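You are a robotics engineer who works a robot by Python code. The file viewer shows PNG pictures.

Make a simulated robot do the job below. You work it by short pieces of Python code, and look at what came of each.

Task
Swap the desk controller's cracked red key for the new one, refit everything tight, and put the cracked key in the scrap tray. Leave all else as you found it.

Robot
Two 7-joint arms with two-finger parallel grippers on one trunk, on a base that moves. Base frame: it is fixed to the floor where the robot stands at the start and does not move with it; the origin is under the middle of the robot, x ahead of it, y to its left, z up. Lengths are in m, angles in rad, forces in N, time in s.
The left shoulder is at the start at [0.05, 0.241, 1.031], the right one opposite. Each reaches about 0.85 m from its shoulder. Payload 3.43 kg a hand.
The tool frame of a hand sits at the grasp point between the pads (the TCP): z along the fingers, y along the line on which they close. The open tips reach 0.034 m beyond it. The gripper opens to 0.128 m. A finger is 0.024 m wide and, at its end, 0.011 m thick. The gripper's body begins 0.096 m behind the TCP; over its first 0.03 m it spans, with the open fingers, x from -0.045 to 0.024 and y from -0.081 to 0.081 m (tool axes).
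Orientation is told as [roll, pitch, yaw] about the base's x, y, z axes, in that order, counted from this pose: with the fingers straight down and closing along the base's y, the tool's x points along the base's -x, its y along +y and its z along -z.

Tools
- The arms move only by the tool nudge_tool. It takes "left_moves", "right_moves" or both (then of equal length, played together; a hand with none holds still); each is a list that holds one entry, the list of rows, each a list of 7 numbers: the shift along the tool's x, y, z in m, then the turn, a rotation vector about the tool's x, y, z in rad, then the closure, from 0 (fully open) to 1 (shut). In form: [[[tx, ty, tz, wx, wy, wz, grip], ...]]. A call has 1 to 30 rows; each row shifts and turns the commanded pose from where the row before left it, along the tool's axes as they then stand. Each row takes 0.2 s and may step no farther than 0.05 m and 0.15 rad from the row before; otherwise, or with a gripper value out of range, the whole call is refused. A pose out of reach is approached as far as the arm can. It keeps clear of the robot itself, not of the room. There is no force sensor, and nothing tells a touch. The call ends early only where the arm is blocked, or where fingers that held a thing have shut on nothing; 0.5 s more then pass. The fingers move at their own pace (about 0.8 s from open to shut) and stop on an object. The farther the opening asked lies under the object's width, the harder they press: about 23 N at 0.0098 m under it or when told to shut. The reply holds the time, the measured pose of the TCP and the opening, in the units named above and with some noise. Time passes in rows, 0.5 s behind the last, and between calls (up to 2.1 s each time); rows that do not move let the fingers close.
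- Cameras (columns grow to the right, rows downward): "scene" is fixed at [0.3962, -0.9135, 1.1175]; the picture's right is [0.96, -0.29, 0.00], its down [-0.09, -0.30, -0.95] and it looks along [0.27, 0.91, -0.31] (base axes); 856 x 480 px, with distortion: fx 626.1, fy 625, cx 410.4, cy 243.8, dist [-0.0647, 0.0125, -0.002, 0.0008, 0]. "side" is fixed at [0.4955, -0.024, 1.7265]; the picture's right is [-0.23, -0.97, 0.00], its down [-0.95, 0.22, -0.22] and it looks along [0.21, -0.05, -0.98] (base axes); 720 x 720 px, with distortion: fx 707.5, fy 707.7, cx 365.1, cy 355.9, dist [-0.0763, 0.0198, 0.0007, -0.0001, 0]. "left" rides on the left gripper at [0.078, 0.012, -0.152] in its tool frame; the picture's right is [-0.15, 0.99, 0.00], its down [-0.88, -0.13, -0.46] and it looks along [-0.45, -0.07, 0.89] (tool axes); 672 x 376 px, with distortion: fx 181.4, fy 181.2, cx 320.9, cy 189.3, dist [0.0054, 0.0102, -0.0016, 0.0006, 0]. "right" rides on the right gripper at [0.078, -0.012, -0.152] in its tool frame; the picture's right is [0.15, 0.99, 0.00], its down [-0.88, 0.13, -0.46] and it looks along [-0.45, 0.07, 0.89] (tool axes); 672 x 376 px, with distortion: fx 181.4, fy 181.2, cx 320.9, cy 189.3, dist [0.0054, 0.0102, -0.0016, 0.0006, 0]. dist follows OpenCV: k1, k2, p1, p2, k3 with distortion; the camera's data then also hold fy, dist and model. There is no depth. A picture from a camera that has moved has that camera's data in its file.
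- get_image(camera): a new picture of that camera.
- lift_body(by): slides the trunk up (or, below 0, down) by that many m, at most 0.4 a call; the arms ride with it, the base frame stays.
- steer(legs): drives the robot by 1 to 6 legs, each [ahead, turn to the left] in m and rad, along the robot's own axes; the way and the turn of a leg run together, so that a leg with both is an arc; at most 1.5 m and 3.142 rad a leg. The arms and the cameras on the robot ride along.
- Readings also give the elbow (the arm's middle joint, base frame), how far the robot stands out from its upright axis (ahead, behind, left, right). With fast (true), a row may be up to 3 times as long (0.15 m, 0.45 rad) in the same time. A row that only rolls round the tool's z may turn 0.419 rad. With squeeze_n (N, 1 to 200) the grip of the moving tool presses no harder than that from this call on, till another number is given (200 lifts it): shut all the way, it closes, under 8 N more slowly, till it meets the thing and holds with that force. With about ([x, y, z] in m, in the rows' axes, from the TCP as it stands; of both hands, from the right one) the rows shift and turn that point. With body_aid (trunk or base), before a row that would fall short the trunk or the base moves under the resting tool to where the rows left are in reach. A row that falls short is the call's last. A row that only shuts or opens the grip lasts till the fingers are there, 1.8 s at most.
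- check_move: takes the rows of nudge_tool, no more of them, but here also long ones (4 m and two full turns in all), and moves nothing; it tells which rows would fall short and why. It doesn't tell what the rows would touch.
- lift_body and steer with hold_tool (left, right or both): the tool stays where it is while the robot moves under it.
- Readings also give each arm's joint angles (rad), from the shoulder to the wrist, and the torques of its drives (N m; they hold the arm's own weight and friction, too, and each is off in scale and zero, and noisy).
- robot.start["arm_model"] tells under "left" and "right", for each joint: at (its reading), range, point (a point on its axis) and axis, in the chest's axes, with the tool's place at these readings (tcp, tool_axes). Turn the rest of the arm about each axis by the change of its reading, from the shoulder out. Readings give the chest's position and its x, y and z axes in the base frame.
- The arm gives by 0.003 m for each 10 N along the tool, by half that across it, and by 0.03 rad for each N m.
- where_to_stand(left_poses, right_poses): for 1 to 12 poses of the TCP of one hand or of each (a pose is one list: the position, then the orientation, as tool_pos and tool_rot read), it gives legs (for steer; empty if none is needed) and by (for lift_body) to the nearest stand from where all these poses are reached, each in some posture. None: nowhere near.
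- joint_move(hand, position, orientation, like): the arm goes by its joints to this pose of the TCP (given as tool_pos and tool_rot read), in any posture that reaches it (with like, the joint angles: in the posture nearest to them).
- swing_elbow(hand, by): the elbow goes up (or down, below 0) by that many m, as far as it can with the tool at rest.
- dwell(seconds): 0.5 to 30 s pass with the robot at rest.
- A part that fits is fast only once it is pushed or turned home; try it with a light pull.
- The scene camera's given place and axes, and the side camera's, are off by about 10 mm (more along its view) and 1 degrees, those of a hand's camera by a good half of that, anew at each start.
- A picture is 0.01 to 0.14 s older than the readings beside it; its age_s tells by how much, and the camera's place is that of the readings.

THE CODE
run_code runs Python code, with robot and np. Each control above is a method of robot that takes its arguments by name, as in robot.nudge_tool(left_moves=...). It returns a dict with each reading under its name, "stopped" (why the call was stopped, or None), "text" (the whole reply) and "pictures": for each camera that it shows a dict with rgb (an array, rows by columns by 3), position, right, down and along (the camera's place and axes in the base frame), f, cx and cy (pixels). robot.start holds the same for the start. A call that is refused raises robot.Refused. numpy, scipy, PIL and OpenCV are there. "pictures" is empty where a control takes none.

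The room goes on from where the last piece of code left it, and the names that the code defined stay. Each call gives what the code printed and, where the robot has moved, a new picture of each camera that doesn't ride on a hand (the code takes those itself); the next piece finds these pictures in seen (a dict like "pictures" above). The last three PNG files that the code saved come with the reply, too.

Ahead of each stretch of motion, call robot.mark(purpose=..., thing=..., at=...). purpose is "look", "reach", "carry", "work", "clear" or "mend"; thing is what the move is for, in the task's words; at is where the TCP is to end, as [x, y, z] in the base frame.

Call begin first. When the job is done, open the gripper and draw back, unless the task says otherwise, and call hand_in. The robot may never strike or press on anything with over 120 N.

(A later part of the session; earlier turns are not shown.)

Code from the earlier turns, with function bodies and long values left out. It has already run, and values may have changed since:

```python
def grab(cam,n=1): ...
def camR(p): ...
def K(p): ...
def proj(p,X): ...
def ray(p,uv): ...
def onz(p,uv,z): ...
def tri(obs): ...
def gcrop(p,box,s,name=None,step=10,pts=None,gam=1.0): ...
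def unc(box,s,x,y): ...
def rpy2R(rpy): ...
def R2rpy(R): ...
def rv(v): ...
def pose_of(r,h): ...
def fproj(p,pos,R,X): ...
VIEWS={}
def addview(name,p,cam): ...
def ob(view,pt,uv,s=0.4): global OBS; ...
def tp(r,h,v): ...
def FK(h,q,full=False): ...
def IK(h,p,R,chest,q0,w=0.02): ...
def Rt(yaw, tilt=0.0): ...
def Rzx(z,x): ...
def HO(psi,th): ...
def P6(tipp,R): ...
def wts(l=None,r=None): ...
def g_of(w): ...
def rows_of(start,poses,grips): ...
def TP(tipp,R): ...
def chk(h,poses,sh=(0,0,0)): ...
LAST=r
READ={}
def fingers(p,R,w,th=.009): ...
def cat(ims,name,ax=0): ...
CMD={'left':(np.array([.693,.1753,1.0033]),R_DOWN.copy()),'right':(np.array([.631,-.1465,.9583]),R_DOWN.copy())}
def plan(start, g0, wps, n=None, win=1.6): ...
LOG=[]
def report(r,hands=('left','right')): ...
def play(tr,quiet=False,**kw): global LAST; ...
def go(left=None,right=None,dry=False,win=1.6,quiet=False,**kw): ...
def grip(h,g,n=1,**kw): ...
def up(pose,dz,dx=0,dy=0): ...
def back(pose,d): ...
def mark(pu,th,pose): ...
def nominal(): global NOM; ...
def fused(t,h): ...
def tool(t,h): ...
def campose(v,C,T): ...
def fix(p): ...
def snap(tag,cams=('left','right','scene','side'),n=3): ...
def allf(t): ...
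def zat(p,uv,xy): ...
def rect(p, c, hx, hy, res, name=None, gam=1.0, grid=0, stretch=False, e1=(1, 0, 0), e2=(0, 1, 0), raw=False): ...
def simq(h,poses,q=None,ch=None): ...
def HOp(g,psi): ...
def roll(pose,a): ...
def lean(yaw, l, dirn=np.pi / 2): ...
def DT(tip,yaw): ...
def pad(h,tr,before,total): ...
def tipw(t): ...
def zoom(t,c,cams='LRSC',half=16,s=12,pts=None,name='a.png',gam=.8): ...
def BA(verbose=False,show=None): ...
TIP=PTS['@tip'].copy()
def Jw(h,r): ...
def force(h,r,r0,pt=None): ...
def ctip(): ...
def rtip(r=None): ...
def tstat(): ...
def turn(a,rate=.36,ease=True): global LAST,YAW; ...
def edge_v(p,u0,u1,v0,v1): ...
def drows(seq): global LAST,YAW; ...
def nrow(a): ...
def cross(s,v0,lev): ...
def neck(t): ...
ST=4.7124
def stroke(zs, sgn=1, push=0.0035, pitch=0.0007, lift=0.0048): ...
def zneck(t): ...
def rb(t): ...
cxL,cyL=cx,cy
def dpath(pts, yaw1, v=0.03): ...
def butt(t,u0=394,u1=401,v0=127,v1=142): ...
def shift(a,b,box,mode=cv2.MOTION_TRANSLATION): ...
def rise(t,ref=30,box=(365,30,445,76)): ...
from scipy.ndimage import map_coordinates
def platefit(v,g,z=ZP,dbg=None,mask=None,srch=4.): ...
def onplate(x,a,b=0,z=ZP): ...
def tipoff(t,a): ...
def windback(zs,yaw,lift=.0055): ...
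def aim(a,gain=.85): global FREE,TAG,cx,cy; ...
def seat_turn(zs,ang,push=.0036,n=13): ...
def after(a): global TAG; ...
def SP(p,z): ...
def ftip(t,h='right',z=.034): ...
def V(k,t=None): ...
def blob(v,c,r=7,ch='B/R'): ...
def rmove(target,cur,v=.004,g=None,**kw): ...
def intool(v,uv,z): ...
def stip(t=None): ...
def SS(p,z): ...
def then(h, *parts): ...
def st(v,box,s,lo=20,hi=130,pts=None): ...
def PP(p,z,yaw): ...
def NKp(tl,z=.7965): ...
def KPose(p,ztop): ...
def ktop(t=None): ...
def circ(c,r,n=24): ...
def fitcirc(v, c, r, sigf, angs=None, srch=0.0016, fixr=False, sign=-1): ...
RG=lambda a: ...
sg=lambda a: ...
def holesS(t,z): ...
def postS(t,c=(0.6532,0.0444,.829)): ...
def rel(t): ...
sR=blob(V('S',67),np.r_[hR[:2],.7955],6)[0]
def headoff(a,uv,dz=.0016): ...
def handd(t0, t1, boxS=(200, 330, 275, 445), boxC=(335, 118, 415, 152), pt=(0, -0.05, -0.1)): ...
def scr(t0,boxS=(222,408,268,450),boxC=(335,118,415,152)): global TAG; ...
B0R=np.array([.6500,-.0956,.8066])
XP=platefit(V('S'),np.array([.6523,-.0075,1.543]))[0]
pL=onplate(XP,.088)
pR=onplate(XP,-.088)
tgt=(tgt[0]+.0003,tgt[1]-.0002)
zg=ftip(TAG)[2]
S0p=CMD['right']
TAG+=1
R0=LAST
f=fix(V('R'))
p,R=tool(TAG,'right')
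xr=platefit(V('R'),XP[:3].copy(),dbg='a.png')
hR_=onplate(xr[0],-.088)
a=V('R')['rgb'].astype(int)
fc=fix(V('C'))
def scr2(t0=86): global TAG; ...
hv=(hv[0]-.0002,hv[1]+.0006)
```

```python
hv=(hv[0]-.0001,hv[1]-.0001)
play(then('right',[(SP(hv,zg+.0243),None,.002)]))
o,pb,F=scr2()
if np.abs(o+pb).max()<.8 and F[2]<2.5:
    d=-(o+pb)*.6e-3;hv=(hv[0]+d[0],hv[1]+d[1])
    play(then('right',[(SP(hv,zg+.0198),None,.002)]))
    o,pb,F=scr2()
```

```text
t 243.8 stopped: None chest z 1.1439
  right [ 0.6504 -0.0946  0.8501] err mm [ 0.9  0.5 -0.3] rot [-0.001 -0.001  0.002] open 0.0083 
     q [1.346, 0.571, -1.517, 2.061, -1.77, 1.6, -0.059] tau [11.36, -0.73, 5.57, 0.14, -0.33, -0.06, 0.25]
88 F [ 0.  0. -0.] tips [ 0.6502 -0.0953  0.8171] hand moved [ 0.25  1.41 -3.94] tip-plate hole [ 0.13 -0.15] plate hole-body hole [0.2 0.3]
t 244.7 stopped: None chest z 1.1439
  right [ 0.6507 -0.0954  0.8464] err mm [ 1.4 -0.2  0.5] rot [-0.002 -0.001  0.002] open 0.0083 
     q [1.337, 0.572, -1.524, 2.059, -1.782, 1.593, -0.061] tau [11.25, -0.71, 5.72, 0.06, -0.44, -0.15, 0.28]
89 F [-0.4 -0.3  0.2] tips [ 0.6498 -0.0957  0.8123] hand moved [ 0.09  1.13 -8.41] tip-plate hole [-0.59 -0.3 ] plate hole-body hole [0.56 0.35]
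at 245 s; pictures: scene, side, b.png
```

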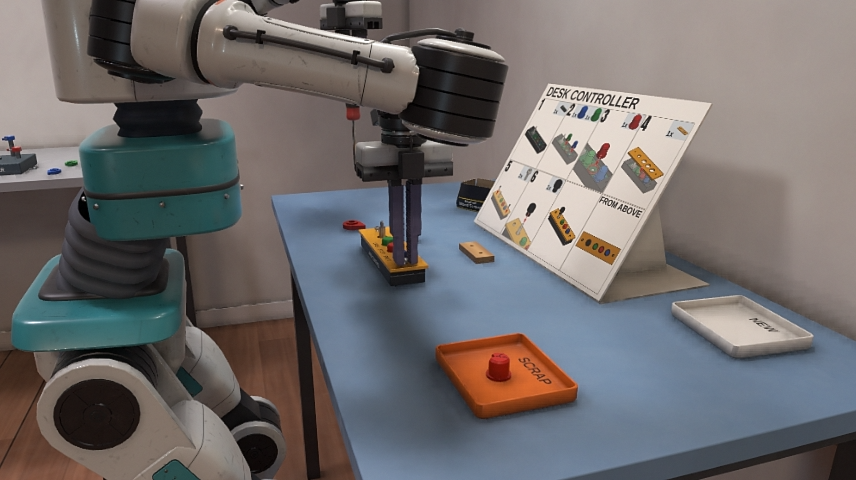

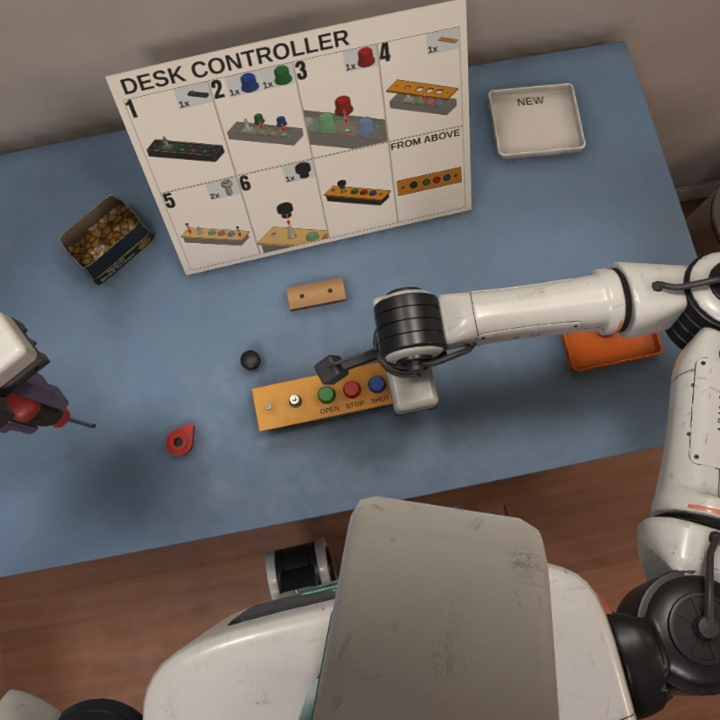

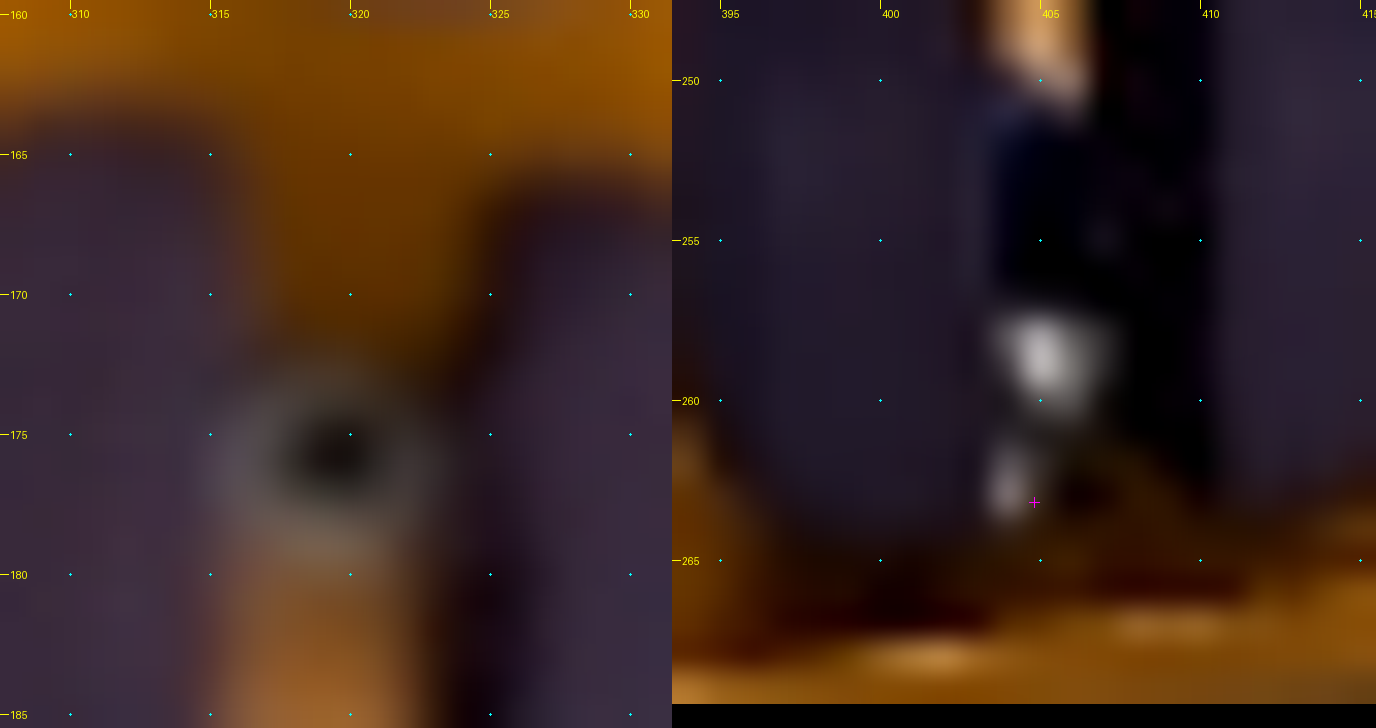

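```python
for i,(r,c) in enumerate(LOG):
    if r['time_s']>165: break
    p,R=pose_of(r,'left');ct=c['left'][0]+c['left'][1]@TIP
    print(i,r['time_s'],'L tip',(p+R@TIP).round(4),'cmd',ct.round(4),'yaw',r['left_tool_rot'][2],'q7',r['left_joint angles'][6],'t7',r['left_joint torques'][6],'o',r['left_opening'],'| R',c['right'][0].round(4),r['right_tool_pos'],r['right_opening'])
```

```text
cmd [0.7243 0.0941 0.6451] yaw 0.002 q7 -1.874 t7 0.04 o 0.0252 | R [ 0.6467 -0.1048  0.8211] [0.6488, -0.1047, 0.8213] 0.0579
6 15.3 L tip [0.724  0.0927 0.6457] cmd [0.7243 0.0941 0.6451] yaw 0.002 q7 -1.874 t7 0.04 o 0.0425 | R [ 0.6467 -0.1048  0.8211] [0.6487, -0.1042, 0.8214] 0.0739
7 20.9 L tip [0.6807 0.1902 0.8906] cmd [0.6793 0.1891 0.8929] yaw 0.003 q7 -1.965 t7 0.03 o 0.0544 | R [0.8223 0.1145 0.8717] [0.8224, 0.1137, 0.8722] 0.0598
8 22.4 L tip [0.6806 0.19   0.8905] cmd [0.6793 0.1891 0.8929] yaw 0.003 q7 -1.963 t7 0.05 o 0.0544 | R [0.823  0.1344 0.8198] [0.823, 0.135, 0.8176] 0.0514
9 23.0 L tip [0.6806 0.19   0.8905] cmd [0.6793 0.1891 0.8929] yaw 0.003 q7 -1.965 t7 0.04 o 0.0544 | R [0.823  0.1344 0.8198] [0.823, 0.1338, 0.8176] 0.0327
10 28.6 L tip [0.6806 0.1901 0.8905] cmd [0.6793 0.1891 0.8929] yaw 0.003 q7 -1.965 t7 0.06 o 0.0544 | R [0.7446 0.0245 0.9955] [0.7458, 0.0253, 0.9944] 0.0327
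11 30.9 L tip [0.7487 0.0449 0.8812] cmd [0.7454 0.0456 0.8809] yaw -0.017 q7 -1.953 t7 0.02 o 0.0544 | R [0.7446 0.0245 0.9955] [0.7461, 0.0254, 0.9944] 0.0327
12 32.6 L tip [0.7455 0.0464 0.823 ] cmd [0.7435 0.0461 0.8249] yaw -0.015 q7 -1.911 t7 -0.02 o 0.0462 | R [0.7446 0.0245 0.9955] [0.746, 0.0254, 0.9945] 0.0327
13 33.7 L tip [0.7453 0.0475 0.8245] cmd [0.7435 0.0461 0.8249] yaw -0.013 q7 -1.911 t7 0.09 o 0.0289 | R [0.7446 0.0245 0.9955] [0.746, 0.0253, 0.9944] 0.0327
14 34.5 L tip [0.7446 0.0475 0.8241] cmd [0.7435 0.0461 0.8249] yaw -0.013 q7 -1.911 t7 0.05 o 0.0289 | R [0.7446 0.0245 0.9955] [0.7461, 0.0252, 0.9945] 0.0579
15 37.7 L tip [0.6543 0.0802 0.8189] cmd [0.6526 0.0806 0.8188] yaw -1.201 q7 -2.847 t7 0.09 o 0.0289 | R [ 0.6467 -0.1048  0.8211] [0.6488, -0.1055, 0.8206] 0.0735
16 38.7 L tip [0.6543 0.0802 0.8188] cmd [0.6526 0.0806 0.8188] yaw -1.201 q7 -2.845 t7 0.01 o 0.0289 | R [ 0.6467 -0.1048  0.8211] [0.6487, -0.1055, 0.8207] 0.0579
17 40.1 L tip [0.6551 0.0813 0.8109] cmd [0.6531 0.0813 0.8095] yaw -1.2 q7 -2.84 t7 0.01 o 0.0289 | R [ 0.6467 -0.1048  0.8211] [0.6487, -0.1055, 0.8207] 0.0579
18 42.0 L tip [0.6562 0.0793 0.8112] cmd [0.6531 0.0813 0.8095] yaw 0.372 q7 -1.299 t7 0.01 o 0.0289 | R [ 0.6467 -0.1048  0.8211] [0.6485, -0.1055, 0.8207] 0.0579
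19 44.9 L tip [0.655  0.08   0.8112] cmd [0.6531 0.0813 0.8095] yaw -1.705 q7 2.744 t7 0.03 o 0.0289 | R [ 0.6467 -0.1048  0.8211] [0.6487, -0.1055, 0.8206] 0.0579
20 49.3 L tip [0.6537 0.0812 0.8172] cmd [0.6531 0.0813 0.8175] yaw -1.097 q7 -2.745 t7 0.12 o 0.0289 | R [ 0.6467 -0.1048  0.8211] [0.6487, -0.1055, 0.8207] 0.0579
21 50.4 L tip [0.6542 0.0807 0.8122] cmd [0.6537 0.0808 0.8078] yaw -1.098 q7 -2.738 t7 0.05 o 0.0289 | R [ 0.6467 -0.1048  0.8211] [0.6487, -0.1055, 0.8207] 0.0579
22 51.8 L tip [0.6541 0.0811 0.8096] cmd [0.6537 0.0808 0.8078] yaw 0.473 q7 -1.183 t7 -0.02 o 0.0289 | R [ 0.6467 -0.1048  0.8211] [0.6487, -0.1055, 0.8207] 0.0579
23 54.1 L tip [0.6537 0.0801 0.8119] cmd [0.6537 0.0808 0.8078] yaw -2.67 q7 1.871 t7 0.11 o 0.0289 | R [ 0.6467 -0.1048  0.8211] [0.6486, -0.1055, 0.8207] 0.0579
24 57.8 L tip [0.6551 0.0812 0.8123] cmd [0.6537 0.0808 0.8085] yaw -1.099 q7 -2.738 t7 -0.01 o 0.0289 | R [ 0.6467 -0.1048  0.8211] [0.6487, -0.1055, 0.8207] 0.0579
25 61.1 L tip [0.6557 0.0811 0.8115] cmd [0.6537 0.0808 0.8085] yaw -2.671 q7 1.883 t7 0.1 o 0.0289 | R [ 0.6467 -0.1048  0.8211] [0.6486, -0.1055, 0.8207] 0.0579
26 67.5 L tip [0.6557 0.0809 0.8128] cmd [0.6537 0.0808 0.8095] yaw -2.672 q7 1.904 t7 0.11 o 0.0289 | R [ 0.6467 -0.1048  0.8211] [0.6486, -0.1055, 0.8207] 0.0579
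27 73.9 L tip [0.6554 0.0805 0.8134] cmd [0.6537 0.0808 0.8098] yaw -2.678 q7 1.908 t7 0.12 o 0.0289 | R [ 0.6467 -0.1048  0.8211] [0.6486, -0.1055, 0.8207] 0.0579
28 80.4 L tip [0.6535 0.0815 0.8143] cmd [0.6537 0.0808 0.8104] yaw -2.675 q7 1.929 t7 0.05 o 0.0289 | R [ 0.6467 -0.1048  0.8211] [0.6486, -0.1055, 0.8207] 0.0579
29 86.8 L tip [0.6556 0.0812 0.8142] cmd [0.6537 0.0808 0.8107] yaw -2.679 q7 1.92 t7 0.13 o 0.0289 | R [ 0.6467 -0.1048  0.8211] [0.6487, -0.1055, 0.8207] 0.0579
30 93.4 L tip [0.6541 0.0811 0.8133] cmd [0.6537 0.0808 0.8113] yaw -2.668 q7 1.944 t7 0.06 o 0.0289 | R [ 0.6467 -0.1048  0.8211] [0.6486, -0.1055, 0.8207] 0.0579
31 95.0 L tip [0.6522 0.0799 0.8319] cmd [0.6537 0.0808 0.831 ] yaw -2.668 q7 1.934 t7 0.02 o 0.0289 | R [ 0.6467 -0.1048  0.8211] [0.6486, -0.1055, 0.8207] 0.0579
32 101.1 L tip [ 0.6499 -0.0959  0.819 ] cmd [ 0.6486 -0.0952  0.8195] yaw -0.397 q7 -1.927 t7 0.06 o 0.0289 | R [ 0.6467 -0.1048  0.8211] [0.6487, -0.1055, 0.8207] 0.0579
33 102.1 L tip [ 0.6505 -0.0959  0.8124] cmd [ 0.6479 -0.0943  0.8082] yaw -0.395 q7 -1.918 t7 -0.03 o 0.0289 | R [ 0.6467 -0.1048  0.8211] [0.6487, -0.1055, 0.8207] 0.0579
34 105.3 L tip [ 0.6491 -0.0955  0.8106] cmd [ 0.6479 -0.0943  0.8082] yaw -2.672 q7 2.04 t7 0.05 o 0.0289 | R [ 0.6467 -0.1048  0.8211] [0.6486, -0.1054, 0.8207] 0.0579
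35 111.7 L tip [ 0.6496 -0.0949  0.8106] cmd [ 0.6479 -0.0943  0.8083] yaw -2.67 q7 2.056 t7 0.09 o 0.0289 | R [ 0.6467 -0.1048  0.8211] [0.6484, -0.1053, 0.8207] 0.0579
36 118.0 L tip [ 0.6487 -0.0945  0.8119] cmd [ 0.6479 -0.0943  0.8086] yaw -2.671 q7 2.068 t7 0.02 o 0.0289 | R [ 0.6467 -0.1048  0.8211] [0.6486, -0.1055, 0.8207] 0.0579
37 124.5 L tip [ 0.6498 -0.0945  0.8123] cmd [ 0.6479 -0.0943  0.8091] yaw -2.668 q7 2.068 t7 0.09 o 0.0289 | R [ 0.6467 -0.1048  0.8211] [0.6486, -0.1054, 0.8207] 0.0579
38 130.9 L tip [ 0.6501 -0.0949  0.8174] cmd [ 0.6479 -0.0943  0.8097] yaw -2.668 q7 2.046 t7 0.11 o 0.0289 | R [ 0.6467 -0.1048  0.8211] [0.6485, -0.1055, 0.8211] 0.0579
39 134.3 L tip [ 0.6474 -0.0939  0.8188] cmd [ 0.6479 -0.0943  0.8193] yaw -1.096 q7 -2.616 t7 0.08 o 0.0289 | R [ 0.6467 -0.1048  0.8211] [0.6487, -0.1055, 0.8207] 0.0579
40 137.9 L tip [ 0.6501 -0.0953  0.8148] cmd [ 0.6486 -0.0962  0.8105] yaw -2.675 q7 2.035 t7 0.1 o 0.0289 | R [ 0.6467 -0.1048  0.8211] [0.6486, -0.1053, 0.8207] 0.0579
41 141.5 L tip [ 0.6488 -0.0952  0.8195] cmd [ 0.6486 -0.0957  0.8193] yaw -1.095 q7 -2.613 t7 -0.03 o 0.0289 | R [ 0.6467 -0.1048  0.8211] [0.6487, -0.1055, 0.8207] 0.0579
42 145.2 L tip [ 0.6478 -0.0956  0.8139] cmd [ 0.6492 -0.0965  0.8105] yaw -2.672 q7 2.053 t7 -0.03 o 0.0289 | R [ 0.6467 -0.1048  0.8211] [0.6484, -0.1053, 0.8208] 0.0579
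43 148.6 L tip [0.6669 0.2902 0.8731] cmd [0.67  0.29  0.875] yaw -2.674 q7 1.417 t7 0.06 o 0.0289 | R [ 0.6484 -0.0955  0.857 ] [0.6491, -0.096, 0.8565] 0.022
44 149.9 L tip [0.6669 0.2901 0.8731] cmd [0.67  0.29  0.875] yaw -2.674 q7 1.417 t7 0.03 o 0.0289 | R [ 0.6478 -0.0954  0.8471] [0.65, -0.0958, 0.8463] 0.019
45 151.2 L tip [0.6669 0.2902 0.8731] cmd [0.67  0.29  0.875] yaw -2.674 q7 1.417 t7 0.02 o 0.0289 | R [ 0.6478 -0.0954  0.8471] [0.6499, -0.0957, 0.8462] 0.0082
46 152.5 L tip [0.6669 0.2902 0.8731] cmd [0.67  0.29  0.875] yaw -2.674 q7 1.417 t7 0.01 o 0.0289 | R [ 0.6478 -0.0954  0.8591] [0.6484, -0.0955, 0.8587] 0.0081
47 154.7 L tip [0.6668 0.2901 0.873 ] cmd [0.67  0.29  0.875] yaw -2.674 q7 1.417 t7 0.04 o 0.0289 | R [ 0.7982 -0.0328  0.8403] [0.7994, -0.0327, 0.8395] 0.0081
48 155.9 L tip [0.6669 0.2902 0.8731] cmd [0.67  0.29  0.875] yaw -2.674 q7 1.417 t7 0.06 o 0.0289 | R [ 0.798  -0.0328  0.8293] [0.7998, -0.0334, 0.8295] 0.0081
49 157.2 L tip [0.6669 0.2902 0.8731] cmd [0.67  0.29  0.875] yaw -2.674 q7 1.417 t7 0.04 o 0.0289 | R [ 0.798  -0.0328  0.8277] [0.7983, -0.0321, 0.8284] 0.0202
50 159.7 L tip [0.6669 0.2902 0.8731] cmd [0.67  0.29  0.875] yaw -2.674 q7 1.419 t7 0.07 o 0.0289 | R [0.6535 0.0805 0.857 ] [0.6546, 0.0798, 0.8589] 0.0202
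51 160.8 L tip [0.6669 0.2902 0.8731] cmd [0.67  0.29  0.875] yaw -2.674 q7 1.417 t7 0.01 o 0.0289 | R [0.654  0.0796 0.8453] [0.6549, 0.0785, 0.8459] 0.0202
52 162.0 L tip [0.6669 0.2902 0.8731] cmd [0.67  0.29  0.875] yaw -2.674 q7 1.417 t7 0.02 o 0.0289 | R [0.654  0.0796 0.8453] [0.6549, 0.0783, 0.8456] 0.008
53 163.1 L tip [0.6669 0.2902 0.8731] cmd [0.67  0.29  0.875] yaw -2.674 q7 1.419 t7 0.03 o 0.0289 | R [0.654  0.0796 0.8573] [0.6563, 0.0798, 0.857] 0.008
at 245 s; pictures: none, as the robot has not moved
```

```python
print([(k,READ[k[1:]]['time_s']) for k in VIEWS if k[0]=='C' and k[1:].isdigit() and 10<=int(k[1:])<=40])
cat([gcrop(V('C',t),(250,0,560,320),2.2,None,0) for t in (16,30)],'a.png')
cat([gcrop(V('R',t),(220,40,420,240),3.5,None,0) for t in (16,30)],'b.png')
```

```text
[('C12', 38.7), ('C14', 42.0), ('C15', 44.9), ('C16', 49.3), ('C17', 50.4), ('C18', 51.8), ('C19', 54.1), ('C20', 57.8), ('C21', 61.1), ('C22', 67.5), ('C23', 73.9), ('C24', 80.4), ('C25', 86.8), ('C26', 93.4), ('C27', 95.0), ('C28', 101.1), ('C29', 102.1), ('C30', 105.3), ('C31', 111.7), ('C32', 118.0), ('C33', 124.5), ('C34', 130.9), ('C36', 137.9), ('C38', 145.2), ('C39', 148.6), ('C40', 151.2)]
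at 245 s; pictures: a.png, b.png
```

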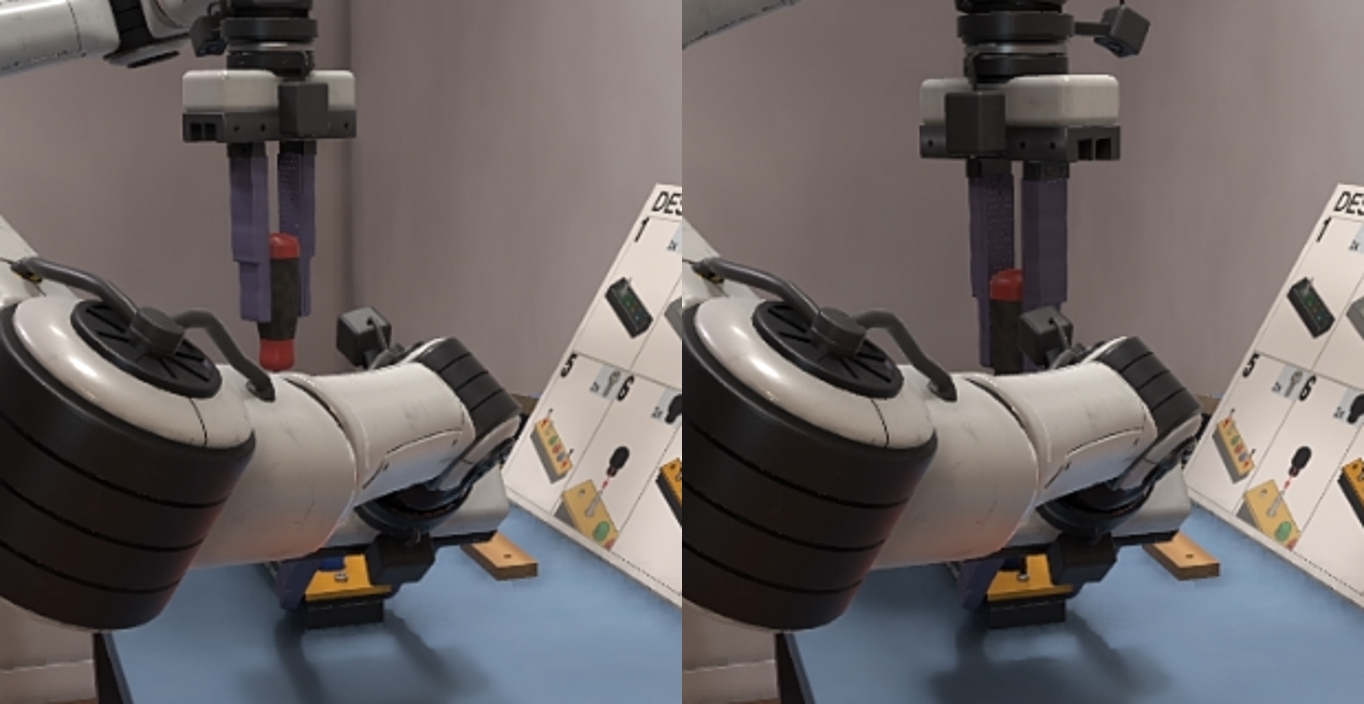

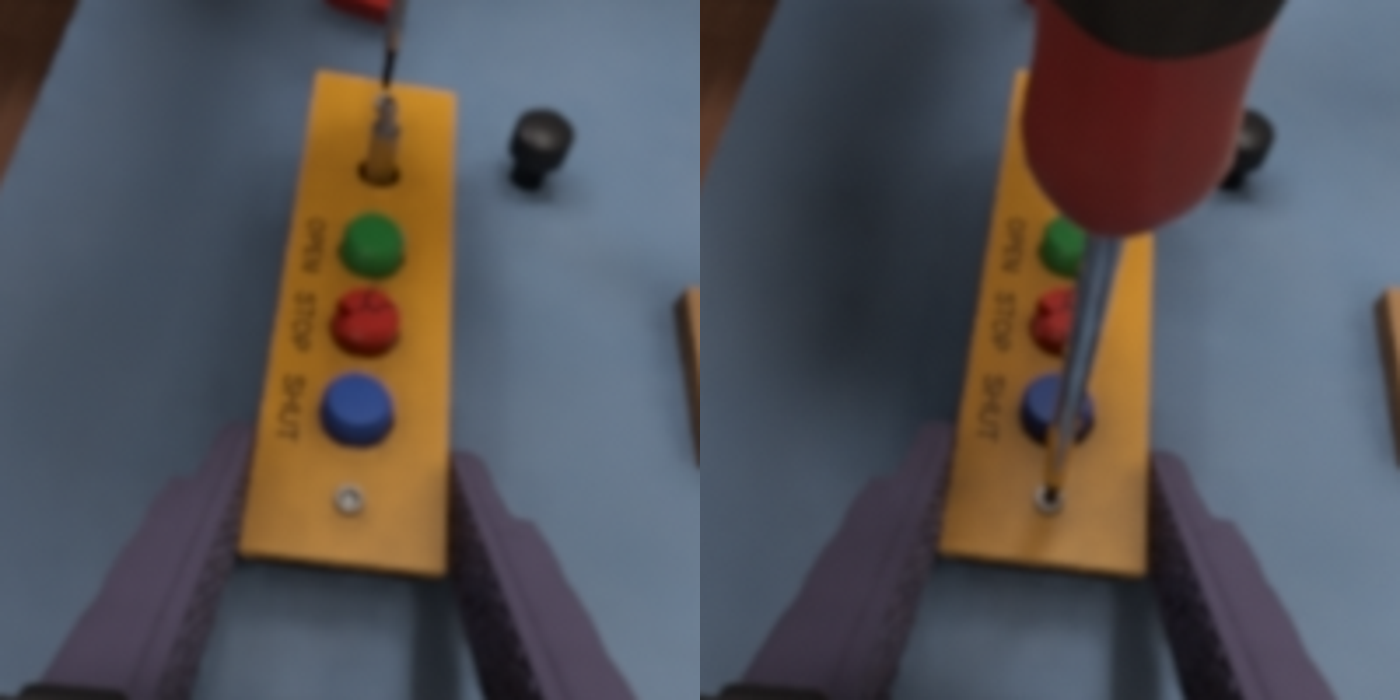

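```python
YH=-1.5975
HOLD2=(np.array([.6485,-.1048,.8211]),Rt(YH,.9))
P0=CMD['right']
wr=[(up(P0,.007),g_of(.04),.006),(TP((.6495,-.104,.829),Rt(YH,.3)),g_of(.074),.02),(TP((.6488,-.104,.827),Rt(YH,.75)),None,.02),(back(HOLD2,.016),None,.014),(HOLD2,None,.008)]
cx,cy=cxL+.0002,cyL
wl=dpath([(.662,.17,.868),(cx,cy+.006,.846),(cx,cy,.835)],3.612,.028)+[(DT((cx,cy,.8205),3.612),None,.007)]
tr=go(wl,wr,dry=True)
for (p,R),g,(pl,Rl) in zip(*tr['right'],tr['left'][0]): print((p+R[:,2]*.034).round(4),round(.128*(1-g),3),(pl+Rl@TIP).round(4))
for t in (17,19,21,22,23,24,25,26): 
    print(t,neck(t))
```

```text
12 rows: every row is in reach
[ 0.6493 -0.0952  0.8138] 0.034 [0.6694 0.2816 0.8745]
[ 0.6494 -0.0961  0.8186] 0.053 [0.6679 0.2588 0.8732]
[ 0.6494 -0.0992  0.8232] 0.068 [0.6661 0.2321 0.8716]
[ 0.6495 -0.1026  0.8271] 0.074 [0.6644 0.2053 0.8701]
[ 0.6493 -0.1037  0.828 ] 0.074 [0.6625 0.1787 0.868 ]
[ 0.6491 -0.1036  0.8272] 0.074 [0.6603 0.1524 0.8633]
[ 0.6489 -0.1035  0.8266] 0.074 [0.6578 0.1266 0.8565]
[ 0.6488 -0.0999  0.8217] 0.074 [0.6553 0.1012 0.8491]
[ 0.6489 -0.0924  0.8126] 0.074 [0.654  0.0844 0.838 ]
[ 0.649  -0.0857  0.8059] 0.074 [0.6539 0.0808 0.8283]
[ 0.6492 -0.0802  0.8016] 0.074 [0.6539 0.0808 0.8226]
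[ 0.6492 -0.0782  0.8   ] 0.074 [0.6539 0.0808 0.8205]
17 157.52
19 158.05
21 157.59
22 157.46
23 157.05
24 156.9
25 156.52
26 156.79
at 245 s; pictures: scene, side
```

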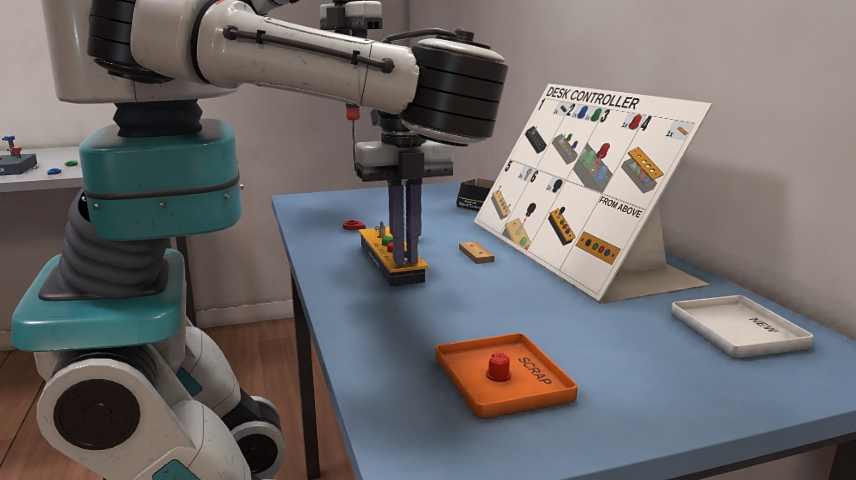

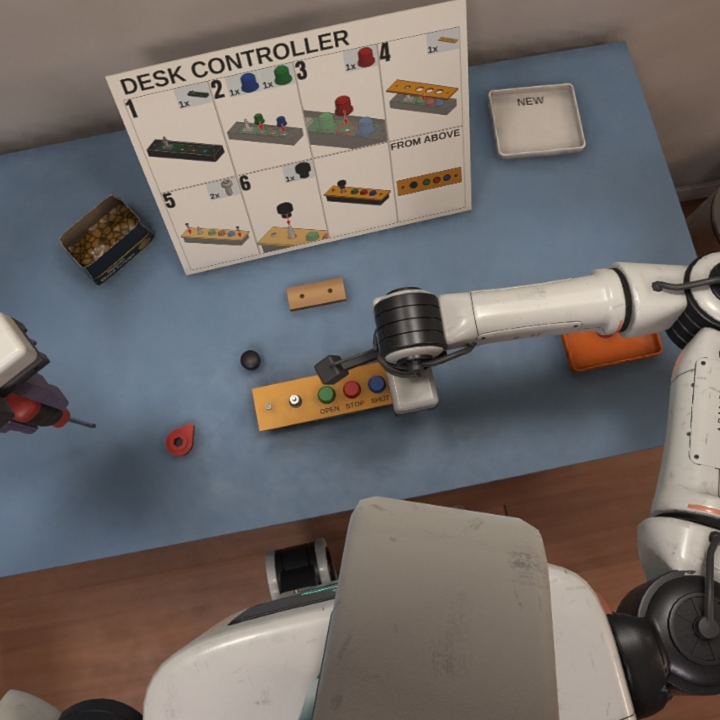

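```python
mark('clear','right screw',up(P0,.007))
play(then('right',('grip',g_of(.02),1)),quiet=True,squeeze_n=200)
wr=[(up(P0,.007),g_of(.05),.006),(TP((.6495,-.104,.830),Rt(YH,.3)),g_of(.074),.02,.1),(TP((.6488,-.104,.828),Rt(YH,.75)),None,.02,.11),(back(HOLD2,.016),None,.014,.1),(HOLD2,None,.008)]
mark('reach','desk controller (to steady it) and left screw',HOLD2)
go(wl,wr)
FREE=LAST
TAG+=1;snap(TAG,('right','scene','side','left'),4)
xr=platefit(V('R'),XP[:3].copy());print(TAG,xr)
p,R=tool(TAG,'right');print('plate centre line in tool',[(R.T@(onplate(xr[0],a,0,.8086)-p)*1e3).round(1) for a in (-.1,-.075)])
xo=platefit(V('R',16),XP[:3].copy());p,R=tool(16,'right');print('when held before',[(R.T@(onplate(xo[0],a,0,.8086)-p)*1e3).round(1) for a in (-.1,-.075)])
print('tipoff',tipoff(TAG,.088),tipw(TAG),neck(TAG))
zoom(TAG,np.r_[pL[:2],.817],'LR',18,16,None,'a.png')
zoom(TAG,np.r_[pR[:2],.817],'RCS',18,12,None,'b.png')
```

```text
t 248.8 stopped: None chest z 1.1427
  left [0.6543 0.0777 0.9986] err mm [ 0.6 -1.9  1. ] rot [ 0.001  0.002 -0.003] open 0.0289 
     q [1.836, 0.51, -1.553, 1.99, -1.297, 1.611, 1.957] tau [17.83, -0.1, 7.76, -1.27, 0.06, 0.08, 0.0]
  right [ 0.649  -0.1044  0.8212] err mm [0.5 0.4 0.1] rot [-0.004  0.     0.002] open 0.0747 
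     q [0.822, 1.112, -1.3, 2.035, -1.281, 0.712, -1.044] tau [7.95, 2.86, 5.44, 1.7, 0.14, -0.44, 0.26]
90 (array([ 0.6521, -0.0081,  1.5509, -0.1189]), 175, 0.04480930922569509)
plate centre line in tool [array([-12.1,   1.7,   4.9]), array([ 3.5,  1.6, 24.4])]
when held before [array([-10.8,   0.2,   5.3]), array([ 4.7,  0.2, 24.9])]
tipoff [-0.5497 -1.7489] [0.6537 0.0801 0.8217] 151.2
at 249 s; pictures: scene, side, a.png, b.png
```

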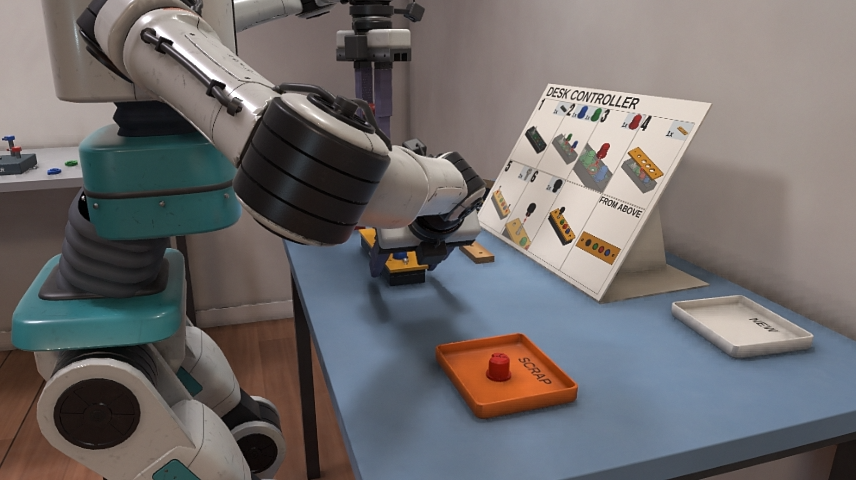

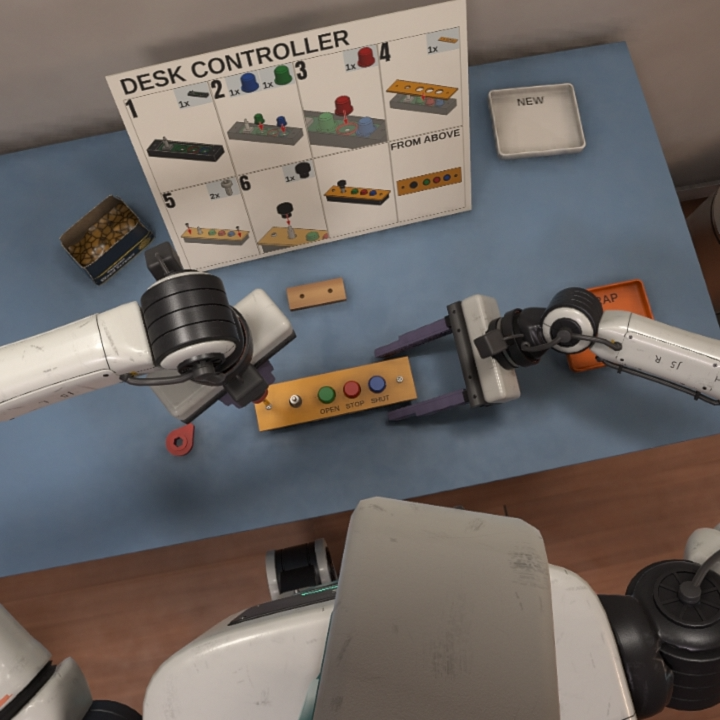

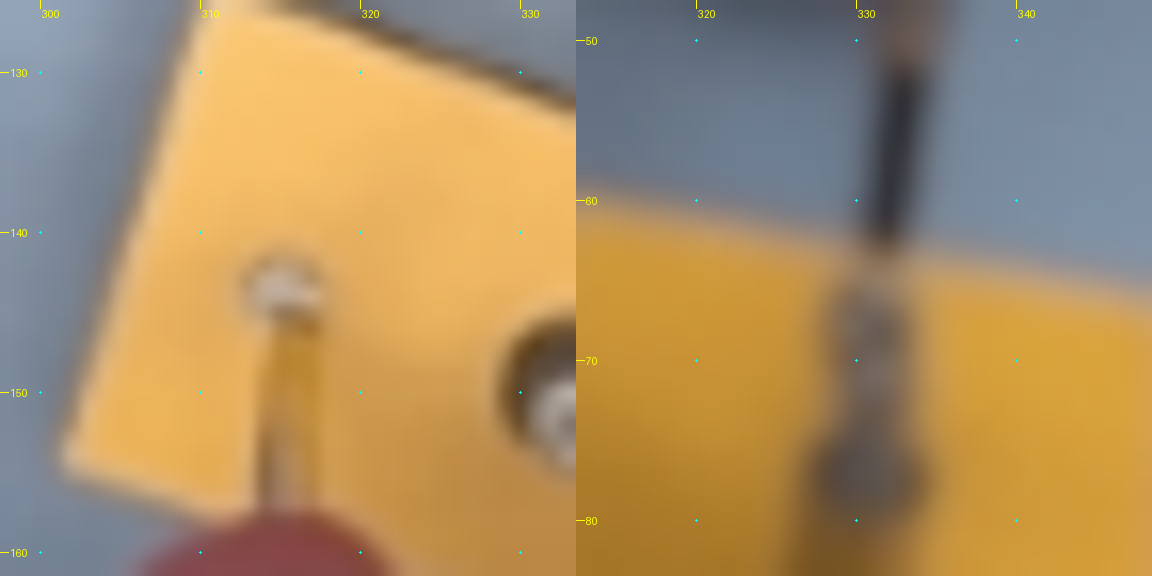

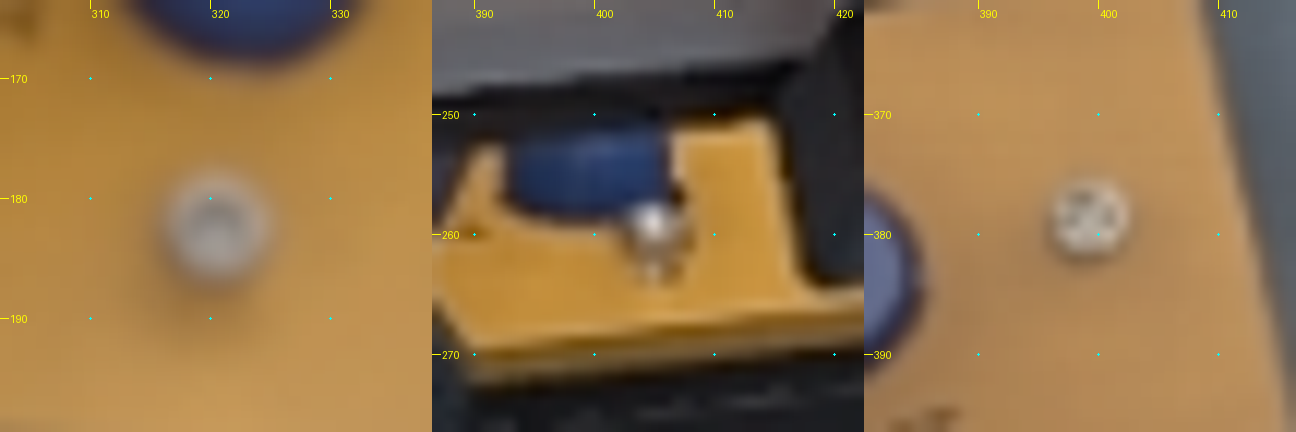

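```python
HOLD2=up(HOLD2,0,.0009)
cx+=.0004;cy+=.0011
mark('work','desk controller (hold it steady)',HOLD2)
play({'right':([HOLD2]*2,[g_of(.066),g_of(.062)]),'left':([DT((cx,cy,.8195),3.612),DT((cx,cy,.8185),3.612)],[1,1])},quiet=True)
grip('right',1)
FREE=LAST
TAG+=1;snap(TAG,('right','scene','side','left'),4)
x=platefit(V('S'),XP[:3].copy());print(TAG,x,rel(TAG))
print('body shift',shift(V('C',90),V('C'),(392,276,428,290)).round(2))
print('tipoff',tipoff(TAG,.088),tipw(TAG),neck(TAG),zneck(TAG))
print('right head',blob(V('S'),np.r_[pR[:2],.8165],6)[0],blob(V('S',90),np.r_[pR[:2],.8165],6)[0])
zoom(TAG,np.r_[pL[:2],.817],'LRS',14,16,None,'a.png')
zoom(TAG,np.r_[pR[:2],.817],'RCS',18,12,None,'b.png')
```

```text
t 250.6 stopped: None chest z 1.1427
  right [ 0.6504 -0.1036  0.822 ] err mm [1.  1.2 0.9] rot [-0.004 -0.001  0.004] open 0.0579 
     q [0.824, 1.11, -1.297, 2.032, -1.278, 0.716, -1.045] tau [8.17, 2.99, 5.72, 1.77, 0.26, -0.44, 0.26]
91 (array([ 0.6524, -0.0073,  1.5486,  0.1022]), 138, 0.03787247036974164) (array([ 0.6524, -0.0073,  1.5486]), 138, array([0.6534, 0.0445]), array([0.09, 0.27]))
body shift [ 0.02 -0.12]
tipoff [-0.1734  0.0602] [0.6547 0.0816 0.8183] 152.09 0.8216998
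right head [ 0.6503 -0.0958  0.8165] [ 0.6503 -0.0958  0.8165]
at 251 s; pictures: scene, side, a.png, b.png
```

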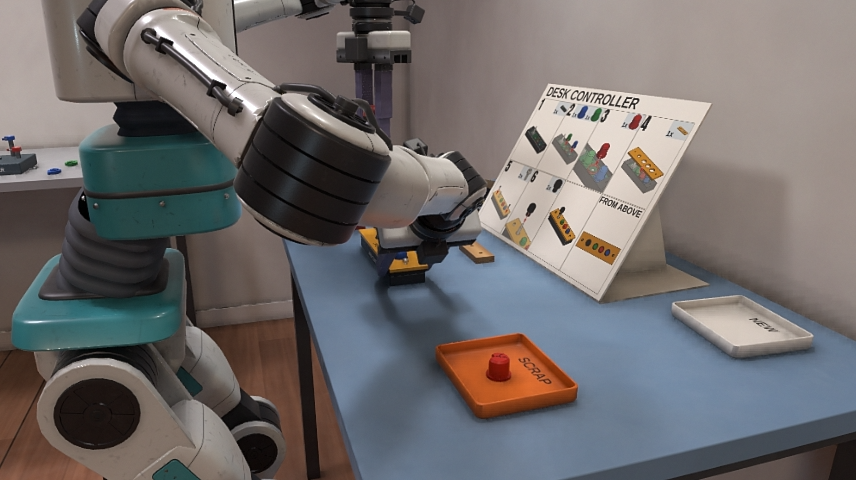

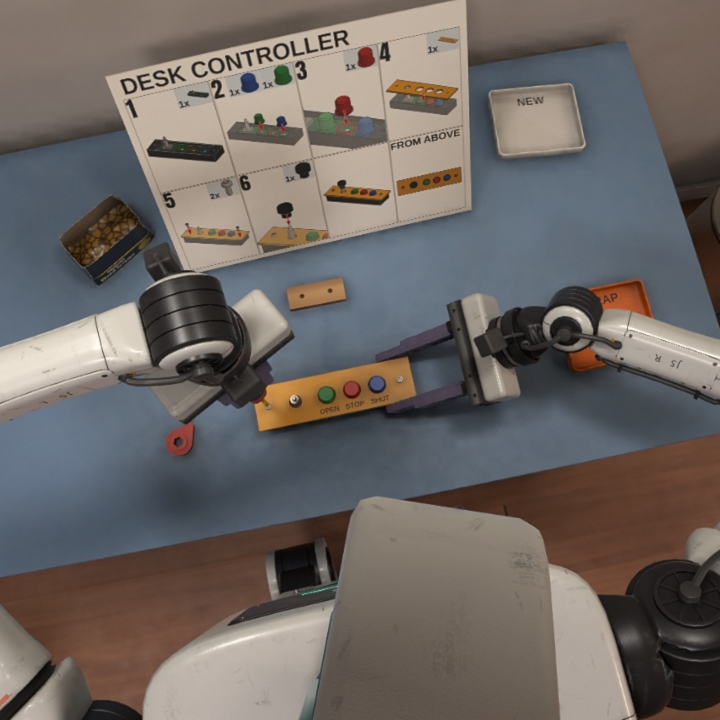

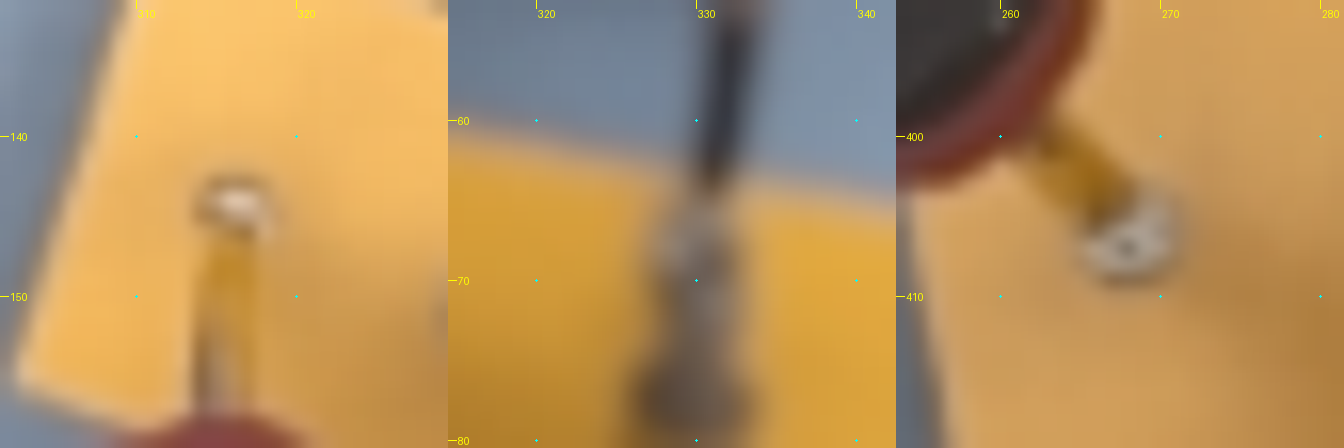

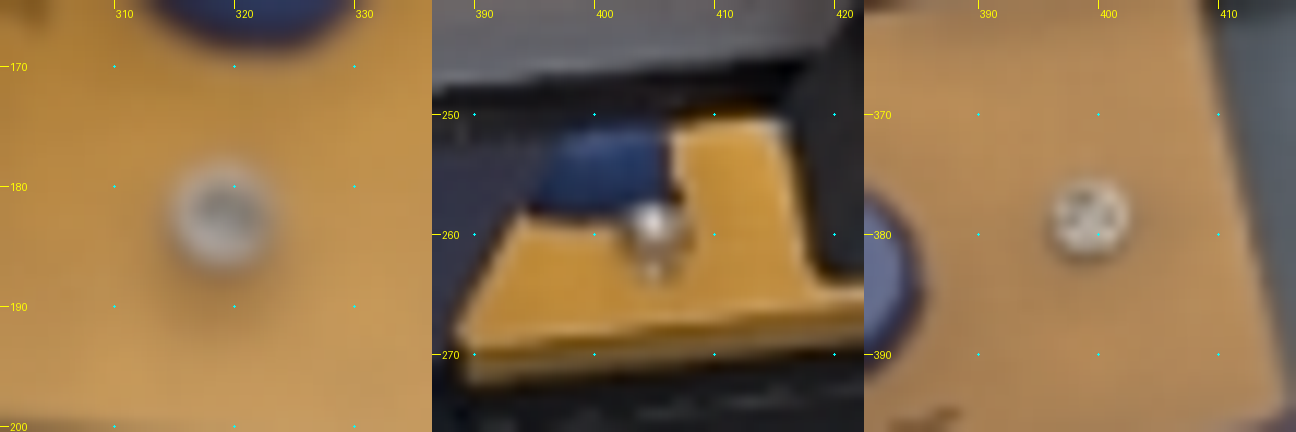

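```python
BXL=(338,28,408,66)
def hgt(t,ref,box=BXL,k=1.56): return round(-float(shift(V('C',ref),V('C',t),box)[1])*k,2)
print([hgt(t,19) for t in (21,22,23,24,25,26,91)])
mark('work','left screw (tighten with the screwdriver)',DT((cx,cy,.811),3.612))
zs=.814
drows([((cx,cy,zs+.001),0,1),((cx,cy,zs-.003),0,2)])
after(.088);print('height vs 19',hgt(TAG,19))
zoom(TAG,np.r_[pL[:2],.817],'LR',14,16,None,'a.png')
if np.abs(tipoff(TAG,.088)).max()<1.2:
    drows([((cx,cy,zs-.0039),-ST,13)])
    after(.088);print('height vs 20',hgt(TAG,20))
    zoom(TAG,np.r_[pL[:2],.817],'LR',14,16,None,'b.png')
```

```text
[1.04, 1.22, 2.0, 2.7, 2.99, 2.74, 7.75]
tip [0.6532 0.0811 0.8141] cmd [0.6543 0.0819 0.811 ] F [-1.   0.7 12.2] yaw 3.612 q7 1.951 tau7 0.09 open 0.0289 rot [ 0.002  0.003 -0.003]
  end 92 off [-0.55 -0.27] z 0.8137
height vs 19 3.28
tip [0.6543 0.0793 0.8133] cmd [0.6543 0.0819 0.8101] F [-0.7 -0.3 10.1] yaw -1.100 q7 -2.723 tau7 -0.04 open 0.0289 rot [-0.008 -0.001  0.005]
  end 93 off [ 0.06 -1.17] z 0.8133
height vs 20 1.57
at 255 s; pictures: scene, side, a.png, b.png
```

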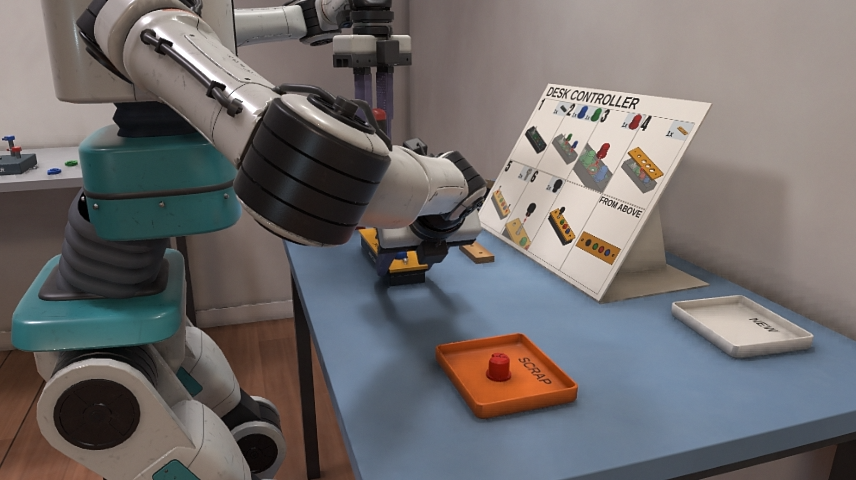

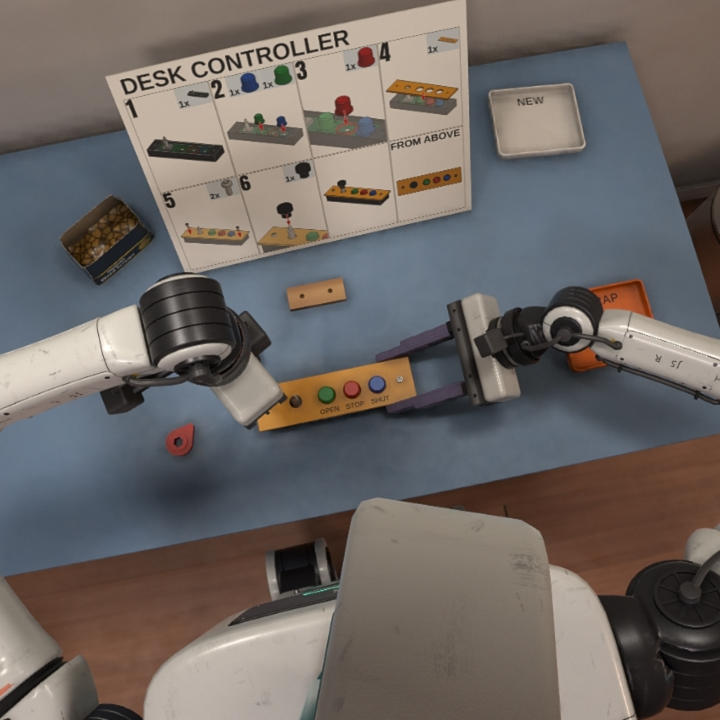

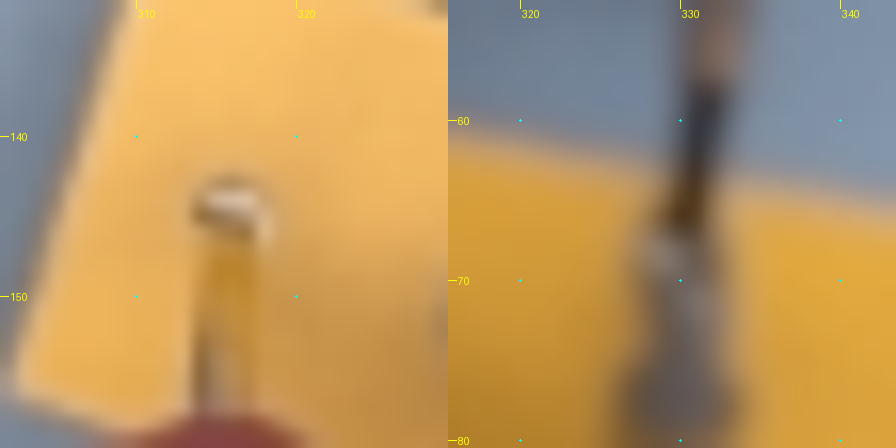

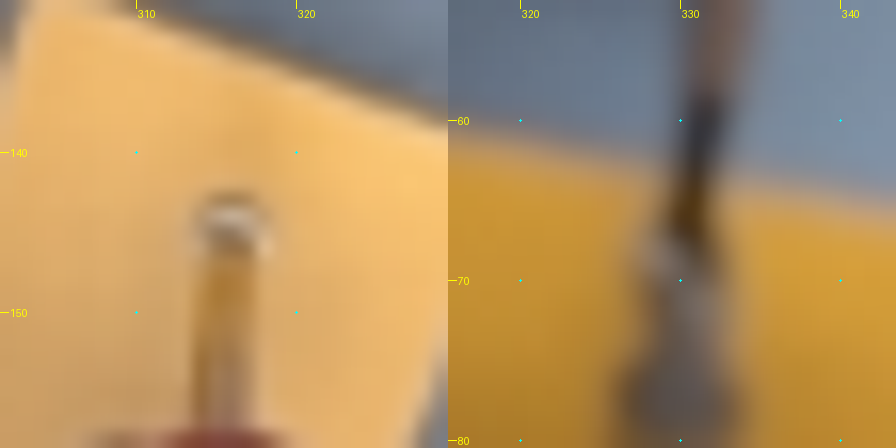

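```python
def shoulder(t):
    a=V('R',t)['rgb'].astype(float)[...,0];f=fix(V('R',t));x=platefit(V('R',t),XP[:3].copy())[0];h=onplate(x,.088)
    zz=np.linspace(.842,.820,89);S_=[]
    for dx in np.linspace(-.0016,.0016,9):
        u=proj(f,np.c_[np.full(89,h[0]+dx),np.full(89,h[1]),zz]);S_.append(map_coordinates(a,[u[:,1],u[:,0]],order=3))
    s=np.mean(S_,0);g=-np.gradient(s);w=np.clip(g-.5*g.max(),0,None);return round(float(w@zz/w.sum())*1000,2)
print([(t,shoulder(t)) for t in (14,15,17,18,19,20,21,22,23,24,25,26,92,93) if 'R%d'%t in VIEWS])
```

```text
[(14, 825.66), (15, 825.94), (17, 826.82), (18, 826.35), (19, 826.46), (20, 826.46), (21, 826.82), (22, 827.3), (23, 828.07), (24, 828.45), (25, 828.84), (26, 828.16), (92, 829.05), (93, 827.93)]
at 255 s; pictures: none, as the robot has not moved
```

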